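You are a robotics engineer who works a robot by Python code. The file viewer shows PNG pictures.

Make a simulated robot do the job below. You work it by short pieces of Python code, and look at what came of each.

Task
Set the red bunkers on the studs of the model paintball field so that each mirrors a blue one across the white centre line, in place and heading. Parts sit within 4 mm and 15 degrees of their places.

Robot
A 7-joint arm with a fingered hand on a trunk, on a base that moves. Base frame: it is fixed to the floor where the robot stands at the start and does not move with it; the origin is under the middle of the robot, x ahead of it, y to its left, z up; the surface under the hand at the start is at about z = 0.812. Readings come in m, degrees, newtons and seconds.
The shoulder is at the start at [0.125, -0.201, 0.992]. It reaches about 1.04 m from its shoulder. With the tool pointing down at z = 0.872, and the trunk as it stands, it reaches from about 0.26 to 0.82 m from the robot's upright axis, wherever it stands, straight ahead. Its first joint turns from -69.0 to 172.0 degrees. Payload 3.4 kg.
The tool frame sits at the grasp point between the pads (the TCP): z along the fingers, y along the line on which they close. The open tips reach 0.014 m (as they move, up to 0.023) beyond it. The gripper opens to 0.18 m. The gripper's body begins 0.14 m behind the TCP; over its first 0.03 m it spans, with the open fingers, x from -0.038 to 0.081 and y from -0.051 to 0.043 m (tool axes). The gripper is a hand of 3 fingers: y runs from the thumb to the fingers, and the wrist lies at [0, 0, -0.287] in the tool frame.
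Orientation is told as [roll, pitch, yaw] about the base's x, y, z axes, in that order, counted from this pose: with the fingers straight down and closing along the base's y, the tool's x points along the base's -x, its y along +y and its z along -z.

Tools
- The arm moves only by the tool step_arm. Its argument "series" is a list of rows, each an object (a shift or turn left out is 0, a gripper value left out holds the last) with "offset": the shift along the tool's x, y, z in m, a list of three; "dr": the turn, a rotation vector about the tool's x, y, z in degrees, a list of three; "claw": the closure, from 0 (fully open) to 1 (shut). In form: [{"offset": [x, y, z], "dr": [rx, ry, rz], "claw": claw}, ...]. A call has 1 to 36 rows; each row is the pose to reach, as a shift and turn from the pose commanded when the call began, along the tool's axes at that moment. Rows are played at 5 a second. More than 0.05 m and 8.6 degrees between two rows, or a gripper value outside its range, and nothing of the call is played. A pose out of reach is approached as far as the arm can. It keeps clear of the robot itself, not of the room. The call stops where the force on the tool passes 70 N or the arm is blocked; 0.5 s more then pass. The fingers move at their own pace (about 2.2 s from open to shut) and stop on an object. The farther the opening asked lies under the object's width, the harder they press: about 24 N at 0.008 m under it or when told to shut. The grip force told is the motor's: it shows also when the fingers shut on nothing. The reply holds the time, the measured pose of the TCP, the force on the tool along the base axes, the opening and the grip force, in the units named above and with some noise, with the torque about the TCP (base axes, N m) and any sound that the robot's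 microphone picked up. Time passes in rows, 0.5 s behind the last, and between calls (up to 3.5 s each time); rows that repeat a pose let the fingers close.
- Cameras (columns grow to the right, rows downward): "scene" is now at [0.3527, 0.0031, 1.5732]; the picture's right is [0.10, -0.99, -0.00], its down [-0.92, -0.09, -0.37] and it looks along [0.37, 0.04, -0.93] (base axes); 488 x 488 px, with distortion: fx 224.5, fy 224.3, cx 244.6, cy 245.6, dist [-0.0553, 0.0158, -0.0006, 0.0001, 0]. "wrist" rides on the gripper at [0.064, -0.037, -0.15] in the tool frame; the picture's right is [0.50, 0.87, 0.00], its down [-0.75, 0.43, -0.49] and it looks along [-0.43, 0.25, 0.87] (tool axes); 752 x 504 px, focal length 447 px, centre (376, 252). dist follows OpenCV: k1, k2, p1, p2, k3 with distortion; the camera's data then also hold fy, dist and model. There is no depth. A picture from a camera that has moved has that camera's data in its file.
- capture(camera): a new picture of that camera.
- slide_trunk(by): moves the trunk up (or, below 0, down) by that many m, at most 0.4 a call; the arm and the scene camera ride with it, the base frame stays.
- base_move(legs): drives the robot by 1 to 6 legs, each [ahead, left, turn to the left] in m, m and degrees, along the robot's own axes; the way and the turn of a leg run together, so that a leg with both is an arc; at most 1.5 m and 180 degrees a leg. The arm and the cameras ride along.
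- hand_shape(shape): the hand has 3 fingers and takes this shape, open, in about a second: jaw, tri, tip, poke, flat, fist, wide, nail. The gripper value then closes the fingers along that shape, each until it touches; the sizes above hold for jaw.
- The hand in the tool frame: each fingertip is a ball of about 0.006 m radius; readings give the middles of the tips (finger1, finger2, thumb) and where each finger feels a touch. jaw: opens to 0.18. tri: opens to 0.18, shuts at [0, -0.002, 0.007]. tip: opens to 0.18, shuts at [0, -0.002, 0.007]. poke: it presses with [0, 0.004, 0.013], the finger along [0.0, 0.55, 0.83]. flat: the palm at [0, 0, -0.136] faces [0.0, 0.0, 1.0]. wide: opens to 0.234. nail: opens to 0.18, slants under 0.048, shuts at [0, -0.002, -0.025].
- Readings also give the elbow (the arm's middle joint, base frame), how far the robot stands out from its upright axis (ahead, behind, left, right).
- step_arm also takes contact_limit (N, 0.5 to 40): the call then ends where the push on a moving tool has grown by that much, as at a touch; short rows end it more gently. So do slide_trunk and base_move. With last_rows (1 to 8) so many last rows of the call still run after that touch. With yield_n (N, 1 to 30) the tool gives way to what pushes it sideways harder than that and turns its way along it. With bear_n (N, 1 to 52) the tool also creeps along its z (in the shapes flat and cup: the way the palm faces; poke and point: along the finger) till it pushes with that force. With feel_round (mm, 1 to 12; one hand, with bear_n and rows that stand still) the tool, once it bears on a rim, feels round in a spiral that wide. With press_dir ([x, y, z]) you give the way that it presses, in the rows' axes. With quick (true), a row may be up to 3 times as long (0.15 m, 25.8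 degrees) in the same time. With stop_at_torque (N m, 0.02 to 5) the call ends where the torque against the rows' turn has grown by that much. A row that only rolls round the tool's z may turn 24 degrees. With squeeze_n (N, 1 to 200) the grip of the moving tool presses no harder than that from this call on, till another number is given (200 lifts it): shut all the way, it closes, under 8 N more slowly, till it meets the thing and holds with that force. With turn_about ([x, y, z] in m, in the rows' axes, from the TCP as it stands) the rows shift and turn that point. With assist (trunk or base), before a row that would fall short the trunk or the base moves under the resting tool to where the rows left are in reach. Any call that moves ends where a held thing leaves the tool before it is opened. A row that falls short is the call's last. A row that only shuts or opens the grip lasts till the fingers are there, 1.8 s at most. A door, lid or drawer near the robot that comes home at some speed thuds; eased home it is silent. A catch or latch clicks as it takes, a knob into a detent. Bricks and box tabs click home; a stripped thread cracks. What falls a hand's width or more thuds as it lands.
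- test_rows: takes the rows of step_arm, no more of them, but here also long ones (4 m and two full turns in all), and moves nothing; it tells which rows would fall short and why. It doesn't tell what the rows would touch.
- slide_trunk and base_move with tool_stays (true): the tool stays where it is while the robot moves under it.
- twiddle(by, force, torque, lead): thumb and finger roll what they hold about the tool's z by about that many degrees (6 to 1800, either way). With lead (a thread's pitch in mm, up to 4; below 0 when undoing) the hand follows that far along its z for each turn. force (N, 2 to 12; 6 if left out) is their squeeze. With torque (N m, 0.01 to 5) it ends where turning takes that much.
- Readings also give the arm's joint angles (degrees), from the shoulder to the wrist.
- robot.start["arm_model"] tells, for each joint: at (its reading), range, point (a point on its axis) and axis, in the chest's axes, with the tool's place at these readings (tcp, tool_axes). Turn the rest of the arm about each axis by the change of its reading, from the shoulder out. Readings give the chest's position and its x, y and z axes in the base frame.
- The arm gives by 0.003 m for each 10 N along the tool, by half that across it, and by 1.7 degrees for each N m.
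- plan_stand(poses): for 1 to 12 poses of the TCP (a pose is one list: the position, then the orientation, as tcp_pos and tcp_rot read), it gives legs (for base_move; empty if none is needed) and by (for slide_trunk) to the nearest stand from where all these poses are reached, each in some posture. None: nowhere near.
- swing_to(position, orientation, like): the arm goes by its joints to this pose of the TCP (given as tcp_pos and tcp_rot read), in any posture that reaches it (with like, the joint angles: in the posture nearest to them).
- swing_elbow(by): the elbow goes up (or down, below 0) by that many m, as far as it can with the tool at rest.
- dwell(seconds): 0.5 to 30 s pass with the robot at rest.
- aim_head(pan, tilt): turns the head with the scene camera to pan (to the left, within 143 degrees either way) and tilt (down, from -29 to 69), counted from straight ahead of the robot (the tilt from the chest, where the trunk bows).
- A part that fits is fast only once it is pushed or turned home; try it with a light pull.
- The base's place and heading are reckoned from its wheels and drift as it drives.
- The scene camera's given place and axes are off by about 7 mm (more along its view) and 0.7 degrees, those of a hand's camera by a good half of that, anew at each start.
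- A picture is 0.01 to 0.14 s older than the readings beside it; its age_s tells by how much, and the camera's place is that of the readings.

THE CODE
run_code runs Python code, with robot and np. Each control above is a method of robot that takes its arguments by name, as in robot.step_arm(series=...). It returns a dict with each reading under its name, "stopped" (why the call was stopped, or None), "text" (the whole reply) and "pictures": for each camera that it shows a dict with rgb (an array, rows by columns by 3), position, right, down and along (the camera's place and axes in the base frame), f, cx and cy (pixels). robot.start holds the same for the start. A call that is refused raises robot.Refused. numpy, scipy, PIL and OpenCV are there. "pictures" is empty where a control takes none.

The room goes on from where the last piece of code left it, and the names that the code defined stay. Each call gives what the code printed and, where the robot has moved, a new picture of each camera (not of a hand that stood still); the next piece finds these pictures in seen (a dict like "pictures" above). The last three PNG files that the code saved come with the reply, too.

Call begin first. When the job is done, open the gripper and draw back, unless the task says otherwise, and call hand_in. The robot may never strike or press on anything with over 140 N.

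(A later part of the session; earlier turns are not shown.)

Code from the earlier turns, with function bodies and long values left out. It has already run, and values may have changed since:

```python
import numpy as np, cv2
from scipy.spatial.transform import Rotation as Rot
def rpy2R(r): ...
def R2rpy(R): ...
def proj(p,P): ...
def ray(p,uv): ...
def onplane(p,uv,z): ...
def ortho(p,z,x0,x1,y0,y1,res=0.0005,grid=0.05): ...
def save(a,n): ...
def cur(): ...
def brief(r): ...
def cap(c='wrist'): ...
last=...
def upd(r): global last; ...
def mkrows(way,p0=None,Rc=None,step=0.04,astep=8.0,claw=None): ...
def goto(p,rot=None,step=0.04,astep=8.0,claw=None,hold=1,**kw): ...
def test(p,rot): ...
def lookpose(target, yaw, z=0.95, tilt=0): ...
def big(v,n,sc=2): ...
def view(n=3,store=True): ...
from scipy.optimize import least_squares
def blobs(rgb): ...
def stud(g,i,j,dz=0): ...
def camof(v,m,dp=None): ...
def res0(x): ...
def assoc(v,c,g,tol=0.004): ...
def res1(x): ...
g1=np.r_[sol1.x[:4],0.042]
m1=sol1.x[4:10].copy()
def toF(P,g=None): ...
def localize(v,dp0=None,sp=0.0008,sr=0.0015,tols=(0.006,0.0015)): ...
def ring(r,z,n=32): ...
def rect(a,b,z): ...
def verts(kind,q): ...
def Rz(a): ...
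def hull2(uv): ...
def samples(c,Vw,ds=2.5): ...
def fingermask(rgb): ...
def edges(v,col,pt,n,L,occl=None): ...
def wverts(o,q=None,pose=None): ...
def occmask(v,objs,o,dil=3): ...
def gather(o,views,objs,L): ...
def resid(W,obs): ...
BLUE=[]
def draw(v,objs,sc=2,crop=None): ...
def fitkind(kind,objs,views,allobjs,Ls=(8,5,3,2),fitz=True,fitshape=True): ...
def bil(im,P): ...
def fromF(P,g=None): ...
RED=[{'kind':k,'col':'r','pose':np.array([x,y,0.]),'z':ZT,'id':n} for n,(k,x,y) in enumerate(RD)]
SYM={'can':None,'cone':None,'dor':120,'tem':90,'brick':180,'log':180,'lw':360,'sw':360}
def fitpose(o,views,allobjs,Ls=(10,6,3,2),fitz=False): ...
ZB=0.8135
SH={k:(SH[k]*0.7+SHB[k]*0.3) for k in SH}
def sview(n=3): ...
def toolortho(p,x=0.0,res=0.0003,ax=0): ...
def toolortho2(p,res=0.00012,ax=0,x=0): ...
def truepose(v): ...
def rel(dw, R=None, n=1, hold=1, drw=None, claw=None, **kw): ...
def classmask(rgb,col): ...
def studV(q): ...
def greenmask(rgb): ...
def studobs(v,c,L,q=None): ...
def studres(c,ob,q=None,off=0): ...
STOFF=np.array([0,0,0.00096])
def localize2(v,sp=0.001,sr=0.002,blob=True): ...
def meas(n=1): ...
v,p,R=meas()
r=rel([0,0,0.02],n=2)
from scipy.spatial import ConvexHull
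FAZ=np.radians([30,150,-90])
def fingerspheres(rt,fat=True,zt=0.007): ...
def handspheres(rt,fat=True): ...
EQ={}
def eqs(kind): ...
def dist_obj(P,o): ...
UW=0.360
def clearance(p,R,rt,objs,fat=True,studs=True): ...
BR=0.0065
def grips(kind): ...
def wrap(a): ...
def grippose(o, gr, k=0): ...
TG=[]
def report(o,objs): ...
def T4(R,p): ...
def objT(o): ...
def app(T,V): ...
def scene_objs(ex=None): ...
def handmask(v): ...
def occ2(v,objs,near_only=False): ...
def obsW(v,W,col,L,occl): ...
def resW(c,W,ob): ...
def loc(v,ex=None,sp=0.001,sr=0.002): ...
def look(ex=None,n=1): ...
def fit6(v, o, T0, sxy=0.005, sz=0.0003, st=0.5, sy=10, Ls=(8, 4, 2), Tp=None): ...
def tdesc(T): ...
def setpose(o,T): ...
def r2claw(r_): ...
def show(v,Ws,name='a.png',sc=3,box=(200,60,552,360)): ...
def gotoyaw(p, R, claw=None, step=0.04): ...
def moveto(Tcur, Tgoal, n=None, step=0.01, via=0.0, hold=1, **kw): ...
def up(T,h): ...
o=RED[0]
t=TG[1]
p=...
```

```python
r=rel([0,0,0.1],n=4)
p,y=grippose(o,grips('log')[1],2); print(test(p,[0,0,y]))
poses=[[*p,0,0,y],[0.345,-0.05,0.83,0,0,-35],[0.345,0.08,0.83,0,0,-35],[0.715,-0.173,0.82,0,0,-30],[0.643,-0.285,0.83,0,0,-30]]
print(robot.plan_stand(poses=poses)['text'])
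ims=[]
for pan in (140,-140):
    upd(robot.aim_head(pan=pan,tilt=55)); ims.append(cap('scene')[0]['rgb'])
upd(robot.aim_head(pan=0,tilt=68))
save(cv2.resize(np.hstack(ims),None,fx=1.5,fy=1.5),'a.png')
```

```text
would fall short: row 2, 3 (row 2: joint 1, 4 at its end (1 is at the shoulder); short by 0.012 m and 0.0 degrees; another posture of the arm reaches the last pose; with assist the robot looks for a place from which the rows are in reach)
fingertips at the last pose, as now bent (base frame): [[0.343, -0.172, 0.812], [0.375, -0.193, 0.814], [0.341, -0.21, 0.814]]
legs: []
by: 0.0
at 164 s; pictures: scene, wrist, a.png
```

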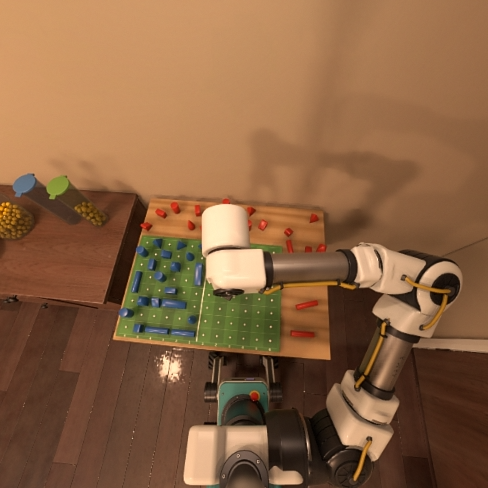

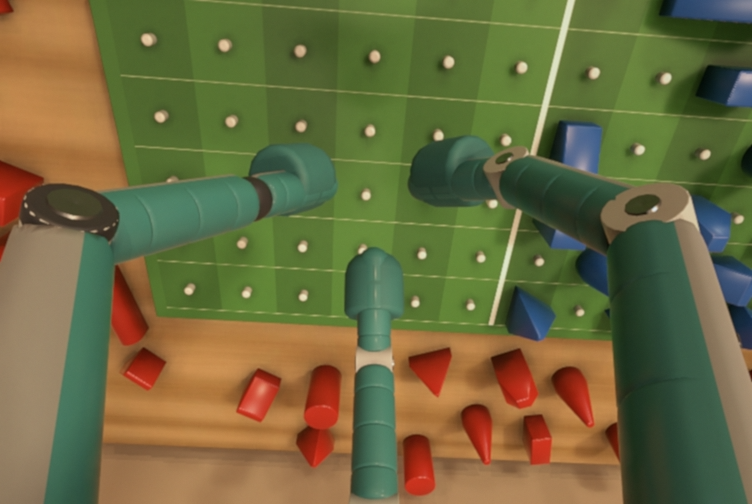

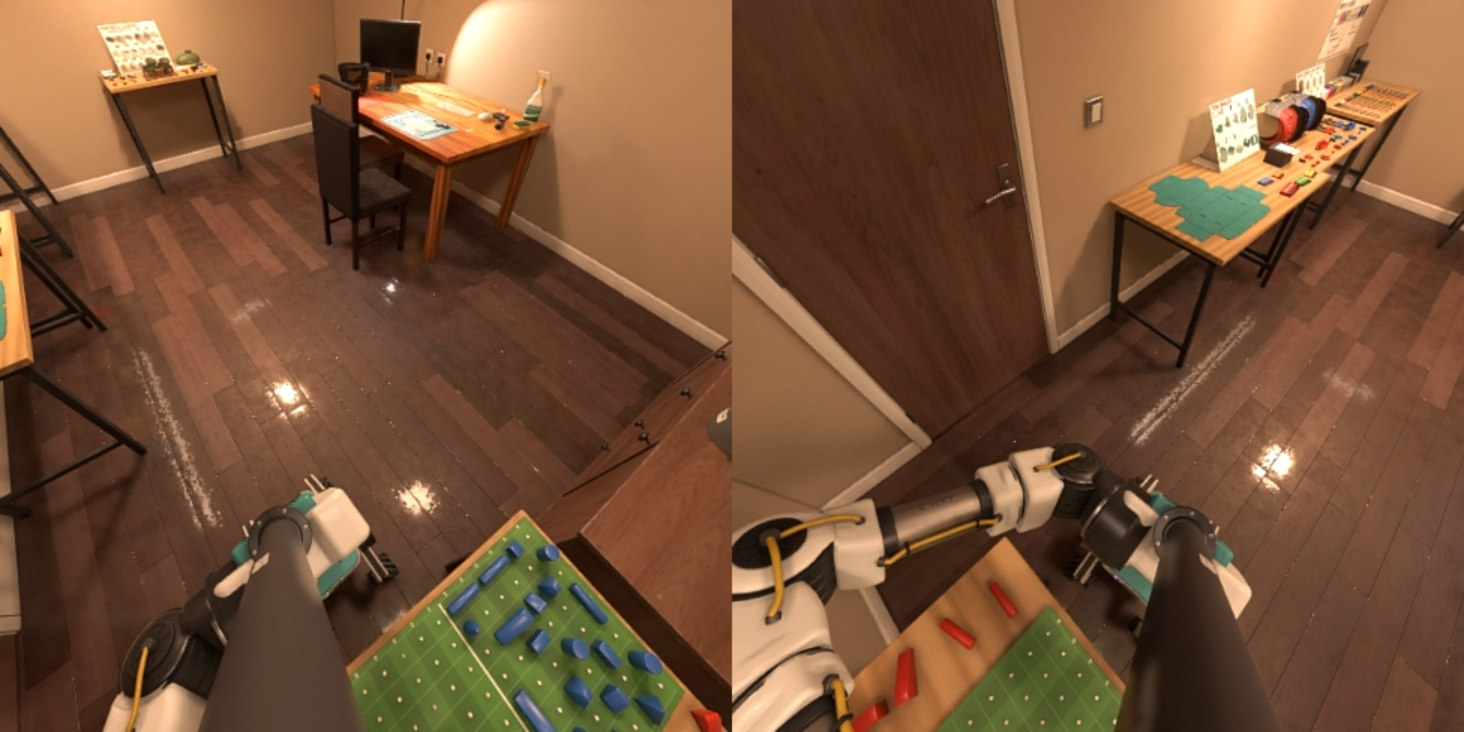

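```python
TD=np.eye(4)
def cur():
    return TD[:3,:3]@np.array(last['tcp_pos'])+TD[:3,3], TD[:3,:3]@rpy2R(last['tcp_rot'])
def view(n=1,store=False):
    r=upd(robot.dwell(seconds=0.5)); ps=[cap()[0] for i in range(n)]
    p={'rgb':np.mean([q['rgb'].astype(float) for q in ps],0).round().astype(np.uint8)}
    p['tcp_pos'],p['tcp_R']=cur(); p['tcp_rot']=R2rpy(p['tcp_R']); p['tips']=np.array(r['fingertips']); p['r']=r
    return p
def reloc():
    global TD
    v=view(2); localize(v,sp=0.01,sr=0.02,tols=(0.018,0.006,0.0015)); T=T4(*truepose(v)[::-1]); C=T@np.linalg.inv(T4(v['tcp_R'],v['tcp_pos']))
    a=np.arctan2(C[1,0],C[0,0]); sh=T[:3,3]-Rz(a)@v['tcp_pos']; sh[2]=0
    TD=T4(Rz(a),sh)@TD; print('reloc',len(v['obs'][0]),round(v['rms'],2),(v['dp']*1000).round(1),'TD',(TD[:3,3]*1000).round(1),round(np.degrees(np.arctan2(TD[1,0],TD[0,0])),2))
r=upd(robot.base_move(legs=[[-0.08,0,0]])); brief(r); print(r['robot x, y, heading'])
reloc()
v=look(); print(v['ns'],v['nl'],(v['dp']*1000).round(2))
for gi,gr in enumerate(grips('log')):
    for k in range(3):
        p,y=grippose(o,gr,k); p2,y2=grippose(t,gr,k); y2=wrap(y2+180); print(gi,k,round(y),round(y2),test(p,[0,0,y]).split('\n')[0][:60],'|',test(p2,[0,0,y2]).split('\n')[0][:60])
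```

```text
t 165.1 pos [0.4326, 0.0278, 0.9473] rot [0.0, 0.1, -30.3] F [-0.6, 0.5, 0.0] gap 0.0298 ff 0.1 stop None
[-0.0814, -0.0002, 0.2]
reloc 36 0.15 [-0.8  1.1  0.8  1.3 -0.   0.1] TD [-0.8  1.1  0. ] 0.01
39 14 [-0.19  0.06  0.31  1.38 -1.39 -0.26]
0 0 -94 -95 would fall short: row 4 (row 4: joint 1, 4 at its end (1 is  | every row is in reach
0 1 26 25 would fall short: row 3 (row 3: joint 4 at its end (1 is at  | every row is in reach
0 2 146 145 would fall short: row 9 (row 9: joint 1, 4 at its end (1 is  | every row is in reach
1 0 86 85 would fall short: row 6 (row 6: joint 4 at its end (1 is at  | every row is in reach
1 1 -154 -155 would fall short: row 7 (row 7: joint 1, 4 at its end (1 is  | every row is in reach
1 2 -34 -35 would fall short: row 3 (row 3: joint 1, 4 at its end (1 is  | every row is in reach
at 166 s; pictures: scene, wrist
```

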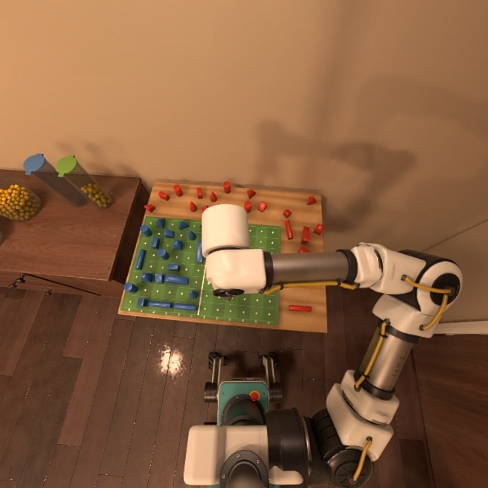

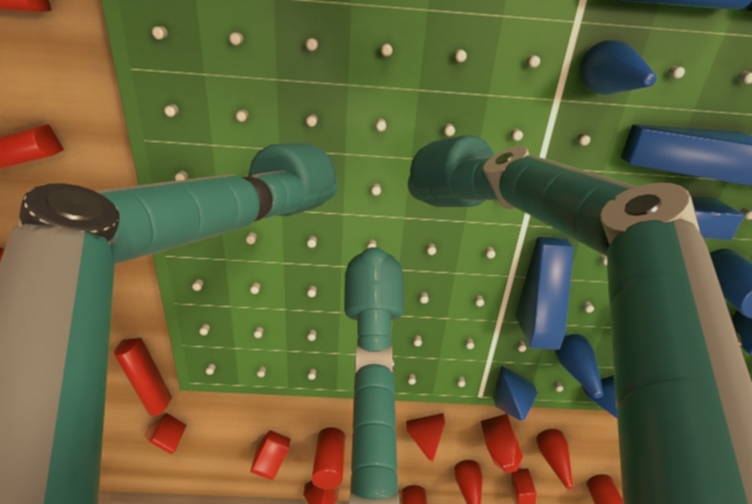

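```python
p,y=grippose(o,grips('log')[1],2); print(test(p,[0,0,y]))
r=upd(robot.base_move(legs=[[-0.07,0,0]])); brief(r); print(r['robot x, y, heading'])
reloc()
for gi,gr in enumerate(grips('log')):
    for k in range(3):
        p,y=grippose(o,gr,k); p2,y2=grippose(t,gr,k); y2=wrap(y2+180); print(gi,k,round(y),round(y2),test(p,[0,0,y]).split('\n')[0][:60],'|',test(p2,[0,0,y2]).split('\n')[0][:60])
for n in (2,3,4,5,7,8,10):
    print(n,test(np.r_[RED[n]['pose'][:2],0.82],[0,0,-30]).split('\n')[0][:100])
```

```text
would fall short: row 3 (row 3: joint 1, 4 at its end (1 is at the shoulder); short by 0.043 m and 1.0 degrees; another posture of the arm reaches the last pose; with assist the robot looks for a place from which the rows are in reach)
fingertips at the last pose, as now bent (base frame): [[0.342, -0.169, 0.813], [0.373, -0.19, 0.814], [0.339, -0.207, 0.814]]
t 167.7 pos [0.362, 0.0276, 0.9469] rot [-0.1, 0.2, -30.3] F [1.2, 0.1, 0.6] gap 0.0298 ff 0.1 stop None
[-0.1498, 0.0006, 0.1]
reloc 44 0.11 [ 2.3 -0.4 -0.4  1.5  0.2 -0.2] TD [1.5 0.7 0. ] -0.0
0 0 -94 -95 every row is in reach | every row is in reach
0 1 26 25 every row is in reach | every row is in reach
0 2 146 145 every row is in reach | every row is in reach
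1 0 86 85 every row is in reach | every row is in reach
1 1 -154 -155 every row is in reach | every row is in reach
1 2 -34 -35 every row is in reach | every row is in reach
2 every row is in reach
3 every row is in reach
4 every row is in reach
5 every row is in reach
7 every row is in reach
8 would fall short: row 5 (row 5: the arm is stretched; short by 0.035 m and 0.0 degrees; the last pos
10 would fall short: row 6 (row 6: the arm is stretched; short by 0.067 m and 0.0 degrees; no clear pos
at 168 s; pictures: scene, wrist
```

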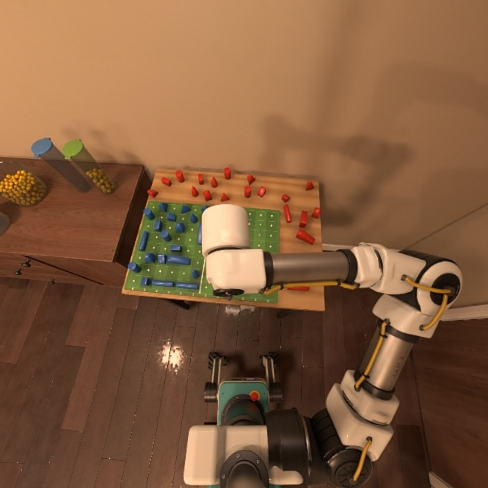

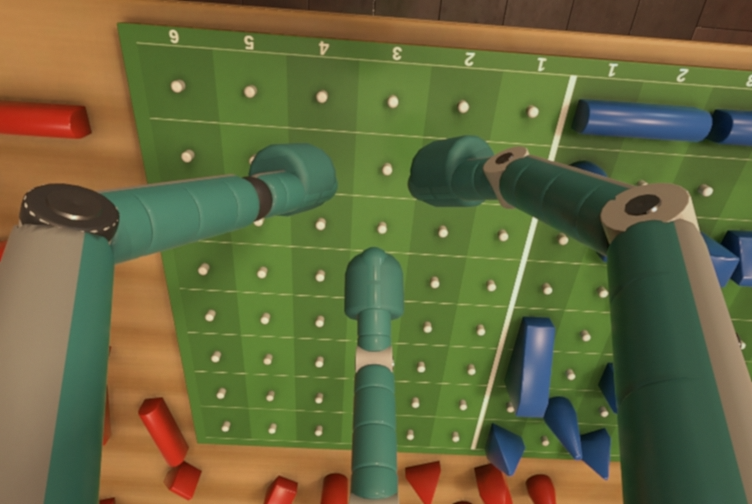

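```python
ZS=0.925
def gripT(o,gr,k,tilt=None):
    p,y=grippose(o,gr,k); R=rpy2R([0,0,y])
    if tilt is not None:
        Q=Rot.from_rotvec(np.radians(Rz(o['pose'][2])@np.asarray(tilt,float))).as_matrix(); c=p-[0,0,0.007]; p=c+Q@(p-c); R=Q@R
    return T4(R,p)
def refit(o,v,show_=False):
    T,e=fit6(v,o,objT(o),sxy=0.004,sz=0.0001,st=0.05,sy=8,Ls=(6,3,2)); d=T[:3,3]-objT(o)[:3,3]; a=wrap(np.degrees(np.arctan2(T[1,0],T[0,0])-o['pose'][2]))
    print('  part',o['id'],'moved',(d[:2]*1000).round(2),round(a,1),e,'studs',v['ns'],'lm',v['nl'],'dp',(v['dp'][:3]*1000).round(1))
    if e is not None and e[0]>15: setpose(o,T)
    return e
def safe_up():
    p,R=cur()
    if p[2]<ZS-0.005: return rel([0,0,ZS-p[2]],n=max(1,int(np.ceil((ZS-p[2])/0.02))),hold=0)
def hover(o,gr,k,op=0.005,tilt=None,h=0.03):
    safe_up(); T=gripT(o,gr,k,tilt)
    r=gotoyaw([T[0,3],T[1,3],ZS],T[:3,:3],claw=r2claw(gr[2]+op)); assert not r['stopped'],r['text']
    v=look(o); refit(o,v)
    T=gripT(o,gr,k,tilt); r=moveto(v['T'],up(T,h),step=0.015); assert not r['stopped'],r['text']
    v=look(o); refit(o,v); T=gripT(o,gr,k,tilt)
    print('  off',((v['T'][:3,3]-T[:3,3])*1000).round(1),np.degrees(Rot.from_matrix(v['T'][:3,:3]@T[:3,:3].T).as_rotvec()).round(1),'tips r',(np.hypot(v['tips'][:,0],v['tips'][:,1])*1000).round(1))
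    return v
o=RED[0]; gr=grips('log')[0]; k=1
v=hover(o,gr,k); show(v,[o])
```

```text
part 0 moved [0.37 1.47] -0.1 (124, 157, 0.38, 0.37) studs 38 lm 3 dp [-1.2 -1.4  1.9]
  part 0 moved [-0.31  0.38] -0.6 (91, 210, 0.19, 0.03) studs 17 lm 1 dp [-1.6 -0.8  0. ]
  off [ 1.4  1.1 29.8] [-0.  -0.1  0.6] tips r [23.9 25.5 24.9]
at 173 s; pictures: scene, wrist, a.png
```

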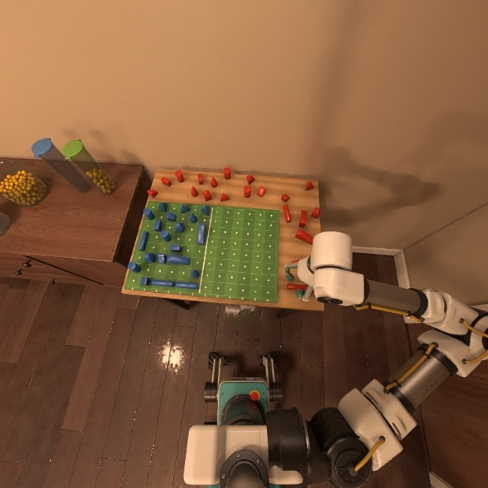

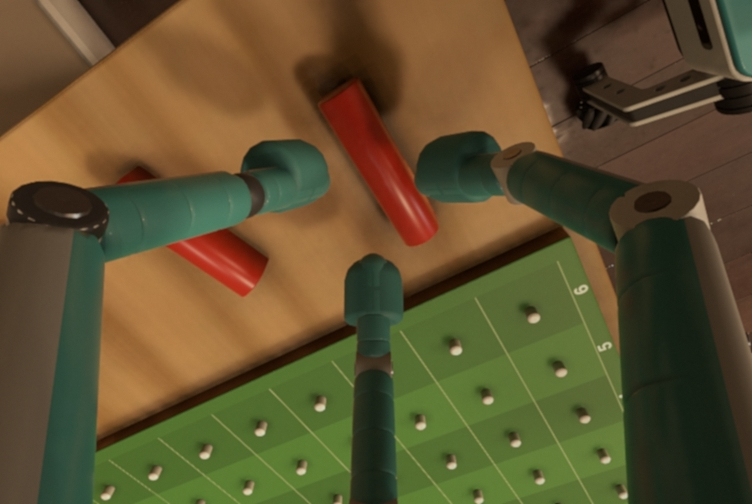

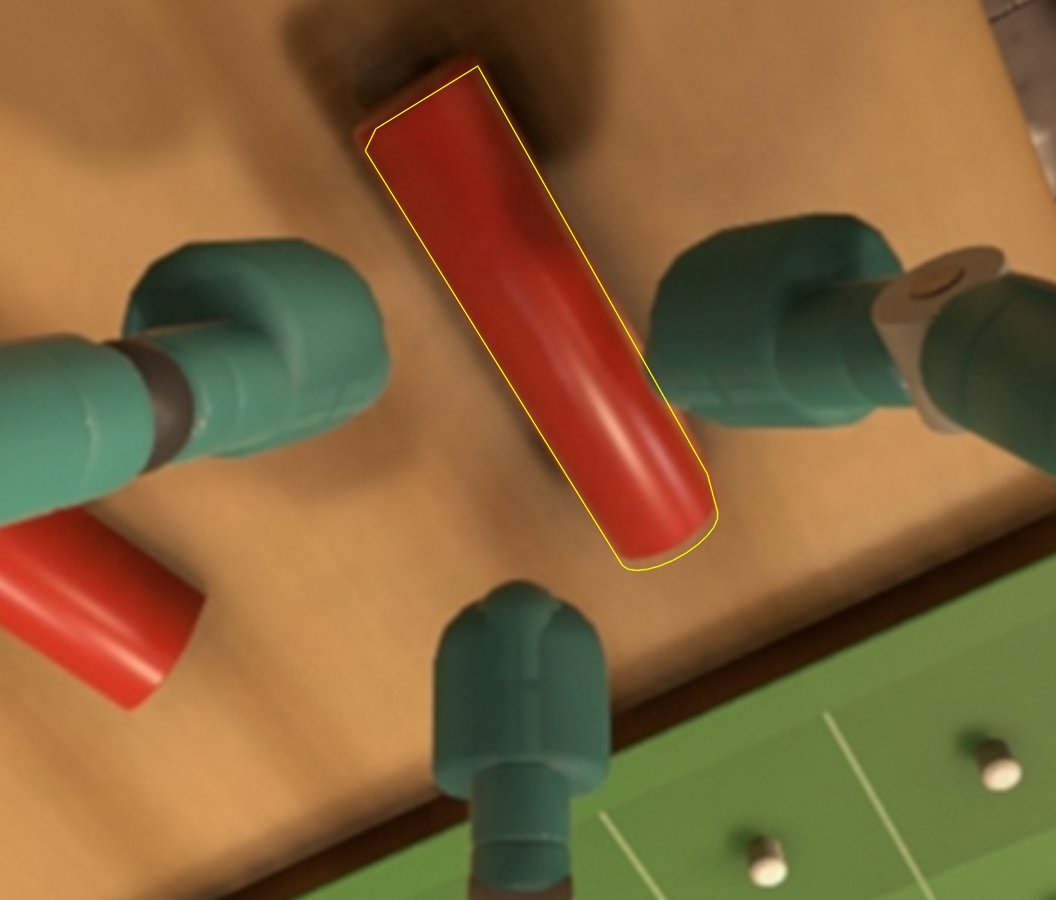

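```python
def dbg(v,W,name='a.png',box=(280,60,480,270),sc=5,L=6):
    occl=occ2(v,[],True); ob=obsW(v,W,'r',L,occl); im=draw(v,[W],sc)
    for e in ob[3]: cv2.circle(im,tuple(int(round(a)) for a in (e+0.5)*sc-0.5),2,(0,255,255),-1)
    mk=cv2.resize((np.stack([v['mr'],occl,occl*0],-1)*255).astype(np.uint8),None,fx=sc,fy=sc,interpolation=cv2.INTER_NEAREST)
    cr=lambda a:a[box[1]*sc:box[3]*sc,box[0]*sc:box[2]*sc]
    save(np.hstack([cr(im),cr(mk)]),name)
dbg(v,wverts(o),sc=4)
print(v['rgb'][80:100,338]); print(v['rgb'][236:252,422])
```

```text
[[ 39  21   9]
 [ 35  19   7]
 [ 31  16   5]
 [ 30  15   5]
 [ 28  12   3]
 [ 32  13   2]
 [ 40  17   3]
 [ 54  24   8]
 [ 65  28  10]
 [ 73  32  11]
 [ 78  34  13]
 [ 80  32  12]
 [ 84  31  11]
 [ 87  25   7]
 [ 95  22   5]
 [110  25  10]
 [122  28  14]
 [128  28  14]
 [130  28  13]
 [130  28  12]]
[[197  66  45]
 [196  63  43]
 [193  59  40]
 [192  58  38]
 [191  57  36]
 [187  56  34]
 [178  60  33]
 [178  81  48]
 [177 103  63]
 [170 112  68]
 [165 113  67]
 [165 116  68]
 [166 116  68]
 [166 117  69]
 [166 117  69]
 [168 119  71]]
at 173 s; pictures: a.png
```

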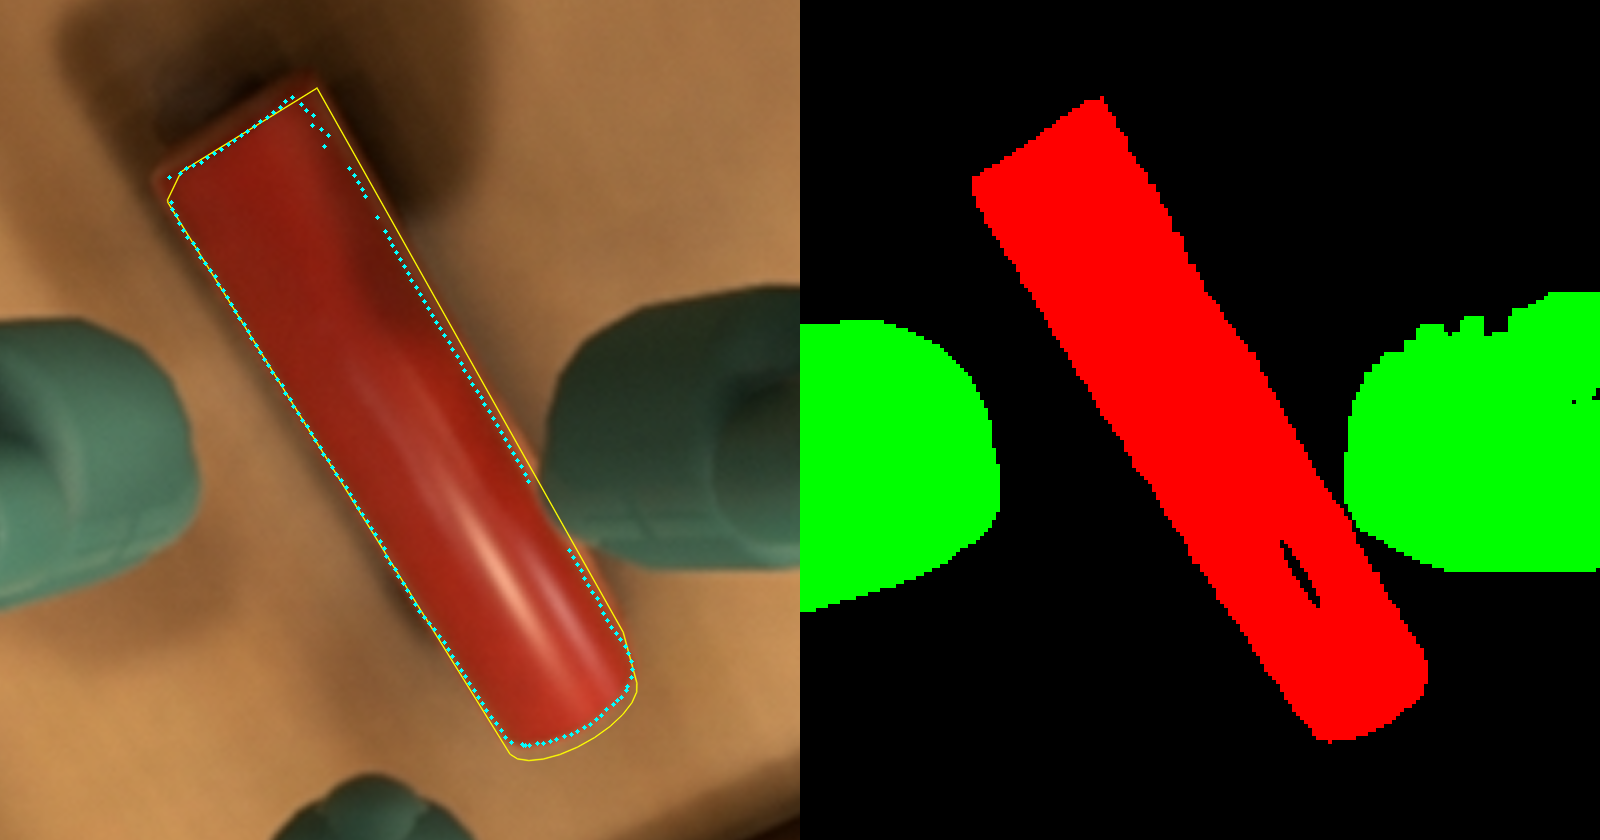

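```python
def band(c,W,pt,n,cmin=0.27):
    H=ConvexHull(W); cen=W[H.simplices].mean(1); d=c['position']-cen; d/=np.linalg.norm(d,axis=1,keepdims=True)
    vis=(H.equations[:,:3]*d).sum(1)>cmin; idx=np.unique(H.simplices[vis])
    if len(idx)<3: return np.full(len(pt),15.)
    E=ConvexHull(proj(c,W[idx])).equations; num=pt@E[:,:2].T+E[:,2]; den=n@E[:,:2].T
    return np.clip(np.where(den>0.2,num/np.maximum(den,0.2),0).max(1),0,15)
def obsW(v,W,col,L,occl):
    c=v['cam']
    if ((W-c['position'])@c['along']).min()<0.05: return None
    u=proj(c,W.mean(0))
    if not(-20<u[0]<770 and -20<u[1]<520): return None
    a,b,fr,pt,n=samples(c,W,2.0); E,ok=edges(v,col,pt,n,L,occl); w=np.maximum(band(c,W,pt,n)-0.7,0)
    ok&=bil(occl,pt+2*n)<0.3
    return (a[ok],b[ok],fr[ok,None],E[ok],n[ok],len(ok),w[ok]) if ok.sum()>5 else None
def resW(c,W,ob):
    a,b,fr,E,n,_,w=ob; r=((proj(c,W[a]*(1-fr)+W[b]*fr)-E)*n).sum(1)
    return r-np.clip(r,0,w)*0.95
v=look(o); refit(o,v); refit(o,v); show(v,[o])
```

```text
part 0 moved [-0.13 -1.91] 0.4 (87, 212, 0.05, -0.03) studs 17 lm 1 dp [-1.6 -0.9 -0. ]
  part 0 moved [-0.01  0.  ] -0.0 (89, 212, 0.06, -0.04) studs 17 lm 1 dp [-1.6 -0.9 -0. ]
at 174 s; pictures: scene, wrist, a.png
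```

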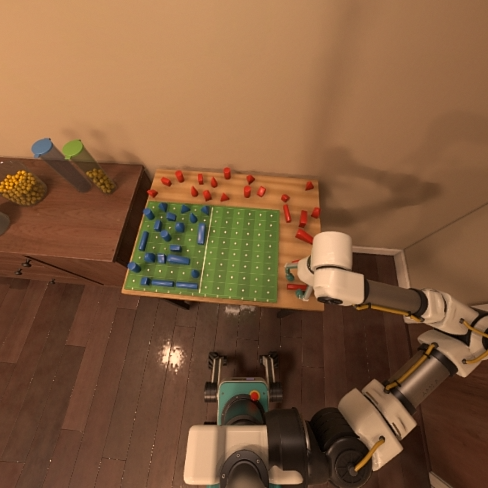

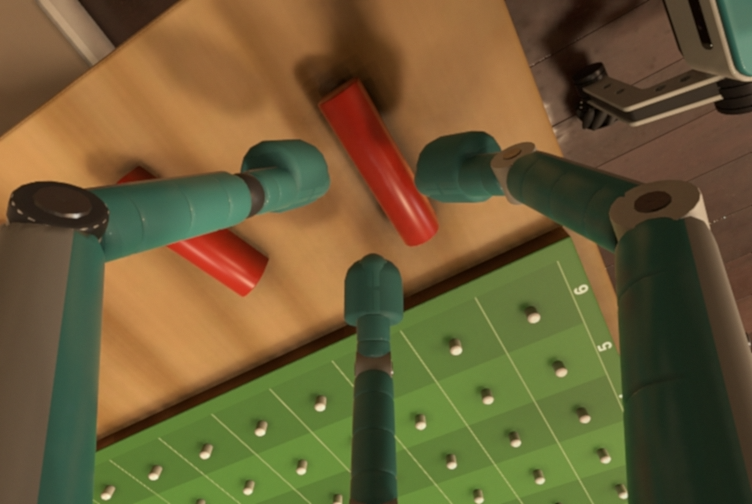

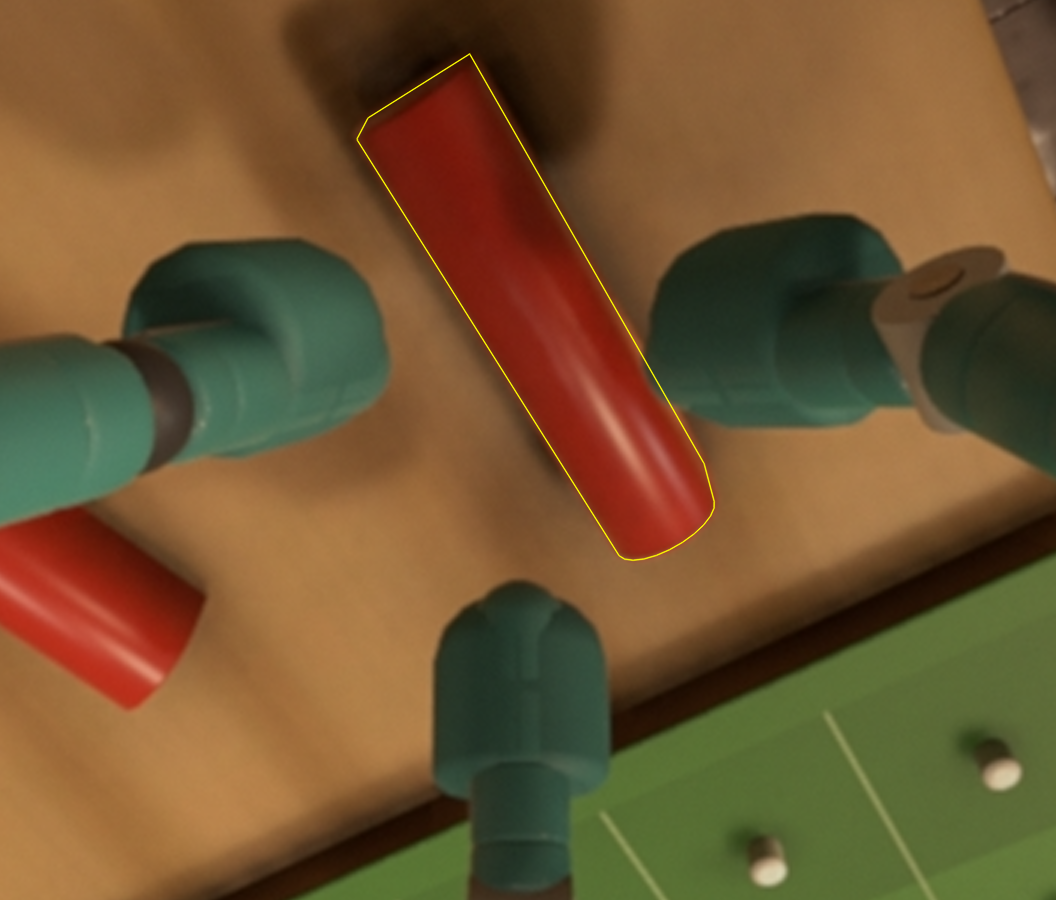

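```python
def descend(o,gr,k,v,tilt=None,dz=0.0):
    T=up(gripT(o,gr,k,tilt),dz); h=v['T'][2,3]-T[2,3]
    D=np.linalg.inv(v['T'])@T; dr=np.degrees(Rot.from_matrix(D[:3,:3]).as_rotvec()).tolist(); ez=v['T'][:3,:3].T@np.array([0,0,1.])
    hs=np.linspace(h-0.002,0,max(3,int(h/0.004)))
    rows=[{'offset':(D[:3,3]+ez*a).tolist(),'dr':dr} for a in hs]
    r=upd(robot.step_arm(series=rows+[rows[-1]],contact_limit=4)); 
    v=look(o); print('  down: stop',r['stopped'],'off',((v['T'][:3,3]-T[:3,3])*1000).round(1),r.get('touch'))
    return v,r
def inhand(v,o,T0,**kw):
    T,e=fit6(v,o,T0,**kw); G=np.linalg.inv(v['T'])@T
    return T,G,e
def rtips(r): t=np.array(r['fingertips']); return (np.hypot(t[:,0],t[:,1])*1000).round(1),(t[:,2]*1000).round(1)
v,r=descend(o,gr,k,v); refit(o,v)
r=upd(robot.step_arm(series=[{'claw':1.0}]*4,squeeze_n=8)); print(r['text'])
v=look(o); print(rtips(v['r']),v['r']['finger_force'])
T,G,e=inhand(v,o,objT(o),sz=0.0003,st=1.0); print(tdesc(objT(o)),'->',tdesc(T),e); show(v,[app(T,verts('log',SH['log']))])
```

```text
down: stop None off [-0.4  0.1  0.3] None
  part 0 moved [ 0.04 -0.02] -0.2 (91, 240, 0.25, -0.09) studs 7 lm 1 dp [-0.8 -1.2 -0.5]
time: 178.0
tcp_pos: [0.3597, -0.189, 0.8209]
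tcp_rot: [0.1, -0.2, 25.2]
force: [-0.3, -0.5, 0.2]
mean force: [0.09, 0.0, 0.33]
moment: [0.01, 0.01, 0.0]
finger_gap: 0.0181
finger_force: 8.0
shape: tip
fingertips: [[0.0167, 0.01, 0.0077], [-0.0068, -0.0008, 0.005], [0.0003, -0.0111, 0.0055]]
touch: [[0.0141, 0.0082, 0.0086], [-0.0022, 0.0011, 0.0057], [0.0022, -0.0096, 0.0059]]
joint angles: [124.2, 58.3, -80.7, 136.1, 109.2, -99.0, -35.3]
elbow: [0.2009, -0.5115, 1.0455]
joints allow a turn about the tool's z of: [210.0, -140.0]
trunk travel left (down, up): [-0.103, 0.44]
robot x, y, heading: [-0.1497, 0.0006, 0.1]
stands out: [0.556, 0.26, 0.239, 0.588]
chest position: [-0.037, -0.0043, 0.9948]
chest axes: [[0.9305, 0.0026, -0.3663], [-0.001, 1.0, 0.0045], [0.3663, -0.0039, 0.9305]]
head pan, tilt: [-0.1, 68.0]
(array([20.3,  6. , 11.1]), array([8.1, 5.2, 5.5])) 8.5
[ 355.9 -189.2  801.5] tilt 0.0 hd 85.2 -> [ 353.  -190.5  801.5] tilt 0.4 hd 83.2 (54, 240, 0.15, 0.1)
at 178 s; pictures: scene, wrist, a.png
```

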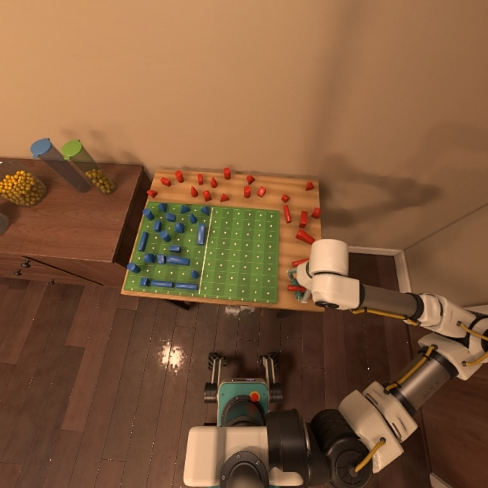

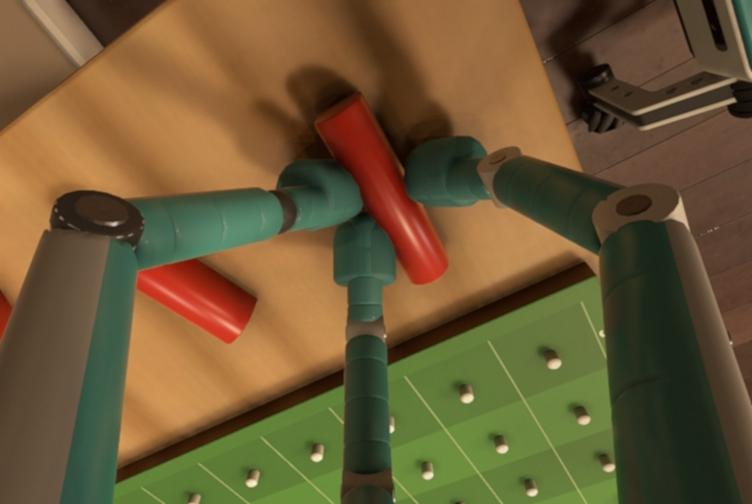

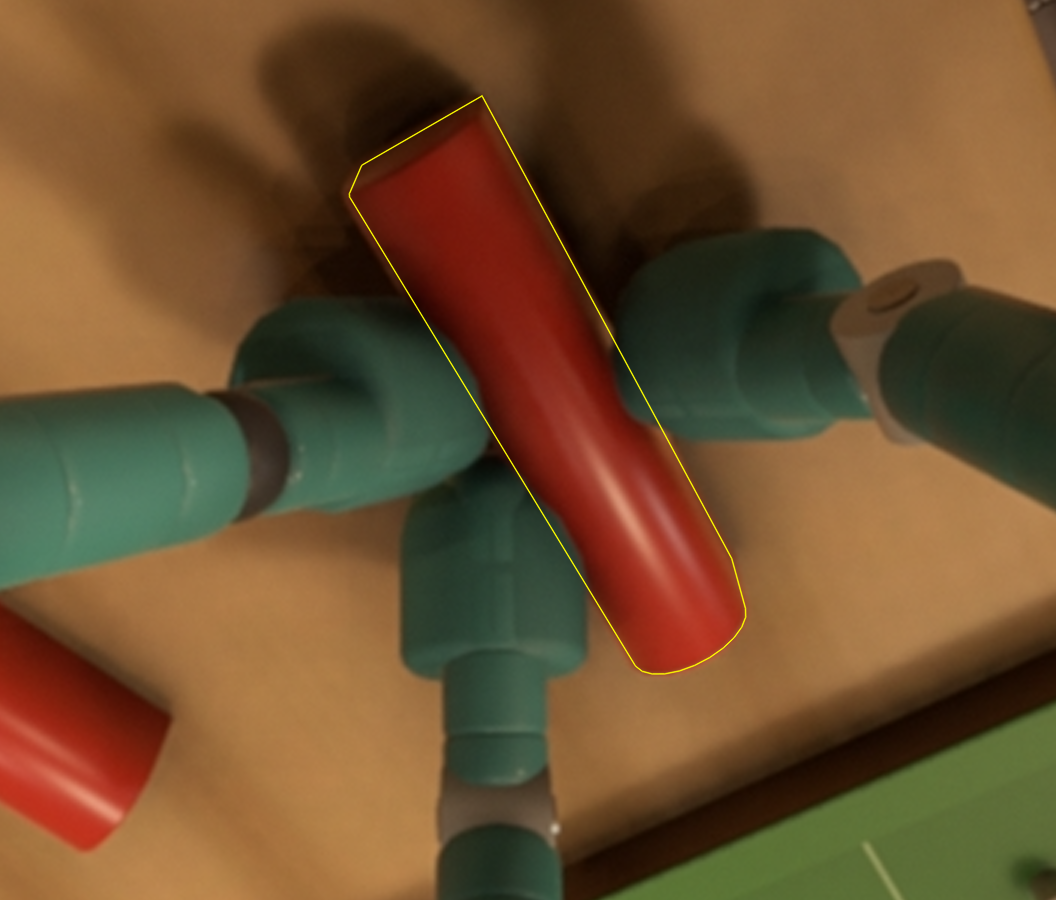

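```python
r=upd(robot.step_arm(series=[{'claw':r2claw(gr[2]+0.005)}]*3,squeeze_n=12)); print(rtips(r))
setpose(o,T); v=look(o); refit(o,v)
r=moveto(v['T'],gripT(o,gr,k),via=0.002); v=look(o); refit(o,v); print(((v['T'][:3,3]-gripT(o,gr,k)[:3,3])*1000).round(1))
for d in (0.0,0.002,0.004):
    r=upd(robot.step_arm(series=[{'claw':r2claw(gr[2]-d)}]*3)); print(d,rtips(r),r['finger_gap'],r['finger_force'],r.get('touch'))
v=look(o)
T,G,e=inhand(v,o,objT(o),sz=0.0003,st=1.0); print(tdesc(objT(o)),'->',tdesc(T),e); show(v,[app(T,verts('log',SH['log']))])
```

```text
(array([25.1, 23.8, 24.6]), array([7.6, 7.8, 7.2]))
  part 0 moved [-0.5  -0.01] -0.3 (107, 242, 0.2, -0.04) studs 9 lm 1 dp [-0.7 -1.1 -0.5]
  part 0 moved [0.25 0.06] 0.5 (88, 241, 0.23, -0.08) studs 6 lm 1 dp [-1.9 -1.8 -0.5]
[-0.7  0.8 -0.5]
0.0 (array([19.4, 16.3, 14.5]), array([7.9, 6.1, 6.2])) 0.0251 1.6 [[0.0148, 0.0054, 0.0085], [-0.0089, 0.0102, 0.0064], [0.0038, -0.013, 0.0066]]
0.002 (array([19.9, 12.8, 14.5]), array([6.8, 4.9, 6.2])) 0.0254 6.1 [[0.0138, 0.0072, 0.0078], [-0.0078, 0.0089, 0.0061], [0.0048, -0.012, 0.0068]]
0.004 (array([19.9,  7.3, 10.6]), array([6.8, 3.5, 5.4])) 0.0208 5.5 [[0.0164, 0.0072, 0.0074], [-0.0041, 0.005, 0.0055], [0.0041, -0.0098, 0.0057]]
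[ 352.7 -190.5  801.5] tilt 0.0 hd 83.5 -> [ 349.6 -190.2  801.5] tilt 0.3 hd 80.2 (65, 240, 0.15, 0.11)
at 187 s; pictures: scene, wrist, a.png
```

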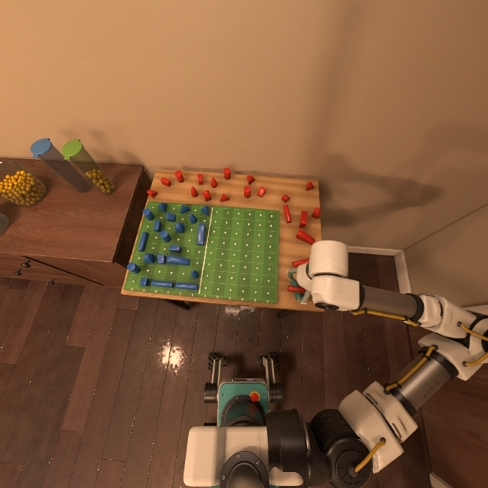

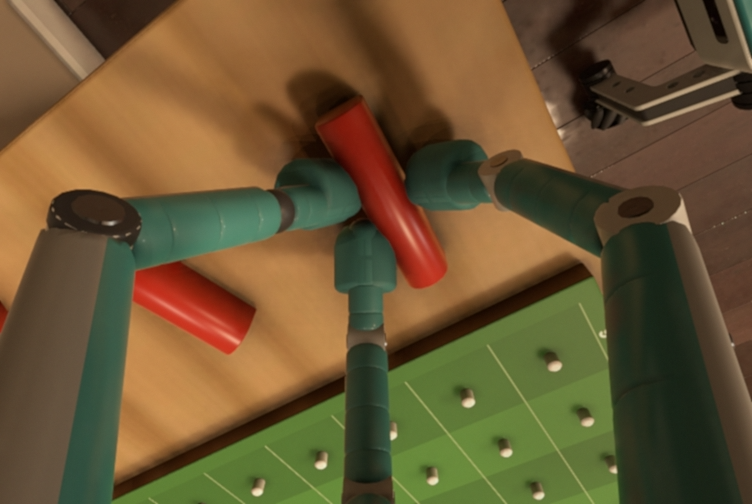

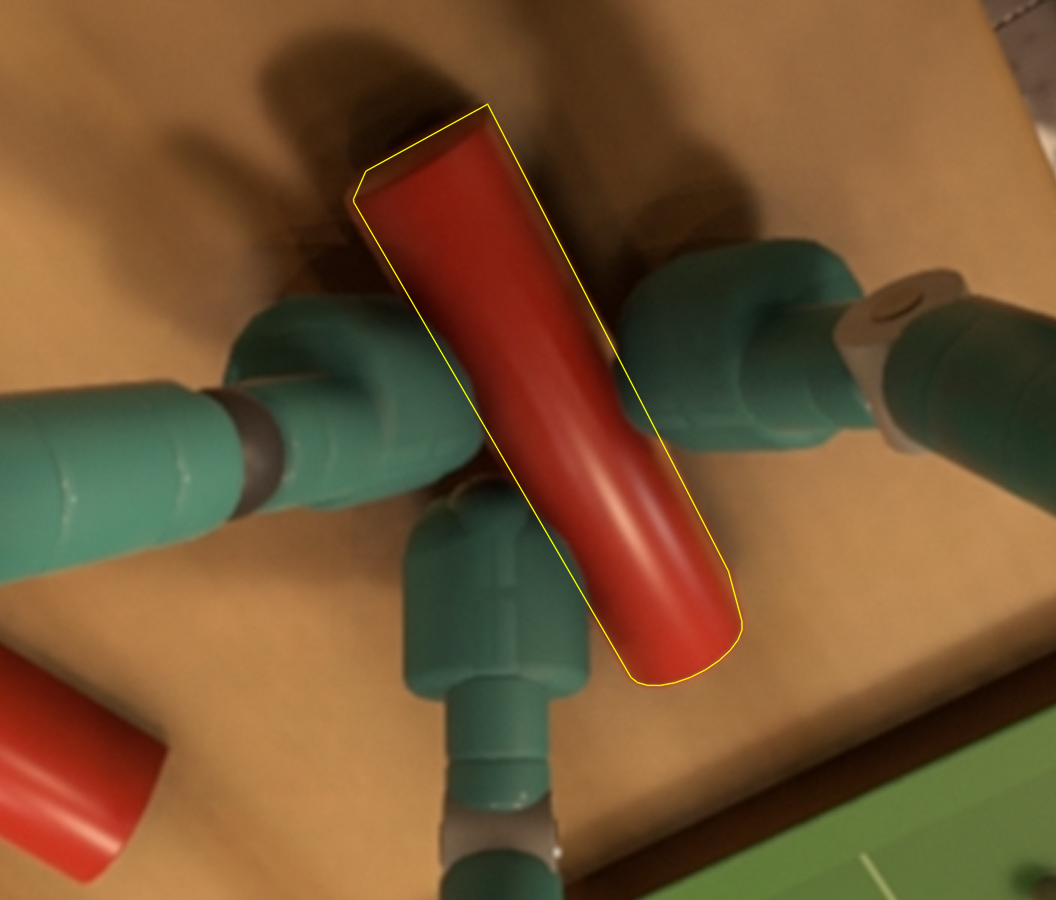

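```python
r=upd(robot.step_arm(series=[{'claw':r2claw(gr[2]+0.007)}]*3)); print(rtips(r))
setpose(o,T); v=look(o); refit(o,v)
r=rel([0,0,0.05],n=4)
gr=grips('log')[1]; k=0
v=hover(o,gr,k); v,r=descend(o,gr,k,v,dz=-0.001); refit(o,v)
for d in (0.0,0.002):
    r=upd(robot.step_arm(series=[{'claw':r2claw(gr[2]-d)}]*3)); print(d,rtips(r),r['finger_gap'],r['finger_force'],r.get('touch'))
r=upd(robot.dwell(seconds=2)); print(rtips(r),r['finger_gap'],r['finger_force'],r.get('touch'))
v=look(o)
T,G,e=inhand(v,o,objT(o),sz=0.0003,st=2.0); print(tdesc(objT(o)),'->',tdesc(T),e); show(v,[app(T,verts('log',SH['log']))])
```

```text
(array([25.7, 26. , 25.5]), array([7.3, 7.2, 6.8]))
  part 0 moved [-0.31 -0.22] -1.4 (105, 242, 0.31, -0.08) studs 7 lm 1 dp [-1.5 -1.1  0.5]
  part 0 moved [-0.2   0.22] 0.9 (102, 156, 0.06, 0.02) studs 25 lm 2 dp [-2.  -1.1 -0.2]
  part 0 moved [ 0.09 -0.07] -0.3 (99, 210, 0.03, -0.0) studs 8 lm 1 dp [-1.8 -0.3 -0. ]
  off [-0.1  0.4 28.7] [ 0.  -0.1  0.3] tips r [24.1 24.9 24.2]
  down: stop None off [-0.4 -0.2  0.7] None
  part 0 moved [-0.24 -0.04] 0.2 (111, 239, 0.14, -0.03) studs 6 lm 1 dp [-0.7 -0.9  0.1]
0.0 (array([20.5, 20.7, 20.2]), array([8.1, 6.1, 7.5])) 0.0253 0.1 None
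0.002 (array([14.9, 15.4, 19.7]), array([6.7, 6.6, 8.3])) 0.0221 0.7 [[0.0125, 0.0045, 0.007], [-0.0128, 0.004, 0.0073], [-0.0002, -0.0143, 0.0085]]
(array([15.2, 15.4, 19. ]), array([5.5, 6.6, 7.1])) 0.0241 2.9 [[0.0119, 0.0036, 0.0074], [-0.0132, 0.0039, 0.0076], [-0.0001, -0.0142, 0.0069]]
[ 349.  -190.3  801.5] tilt 0.0 hd 79.7 -> [ 348.5 -189.1  801.5] tilt 0.2 hd 79.7 (92, 237, 0.2, -0.03)
at 204 s; pictures: scene, wrist, a.png
```

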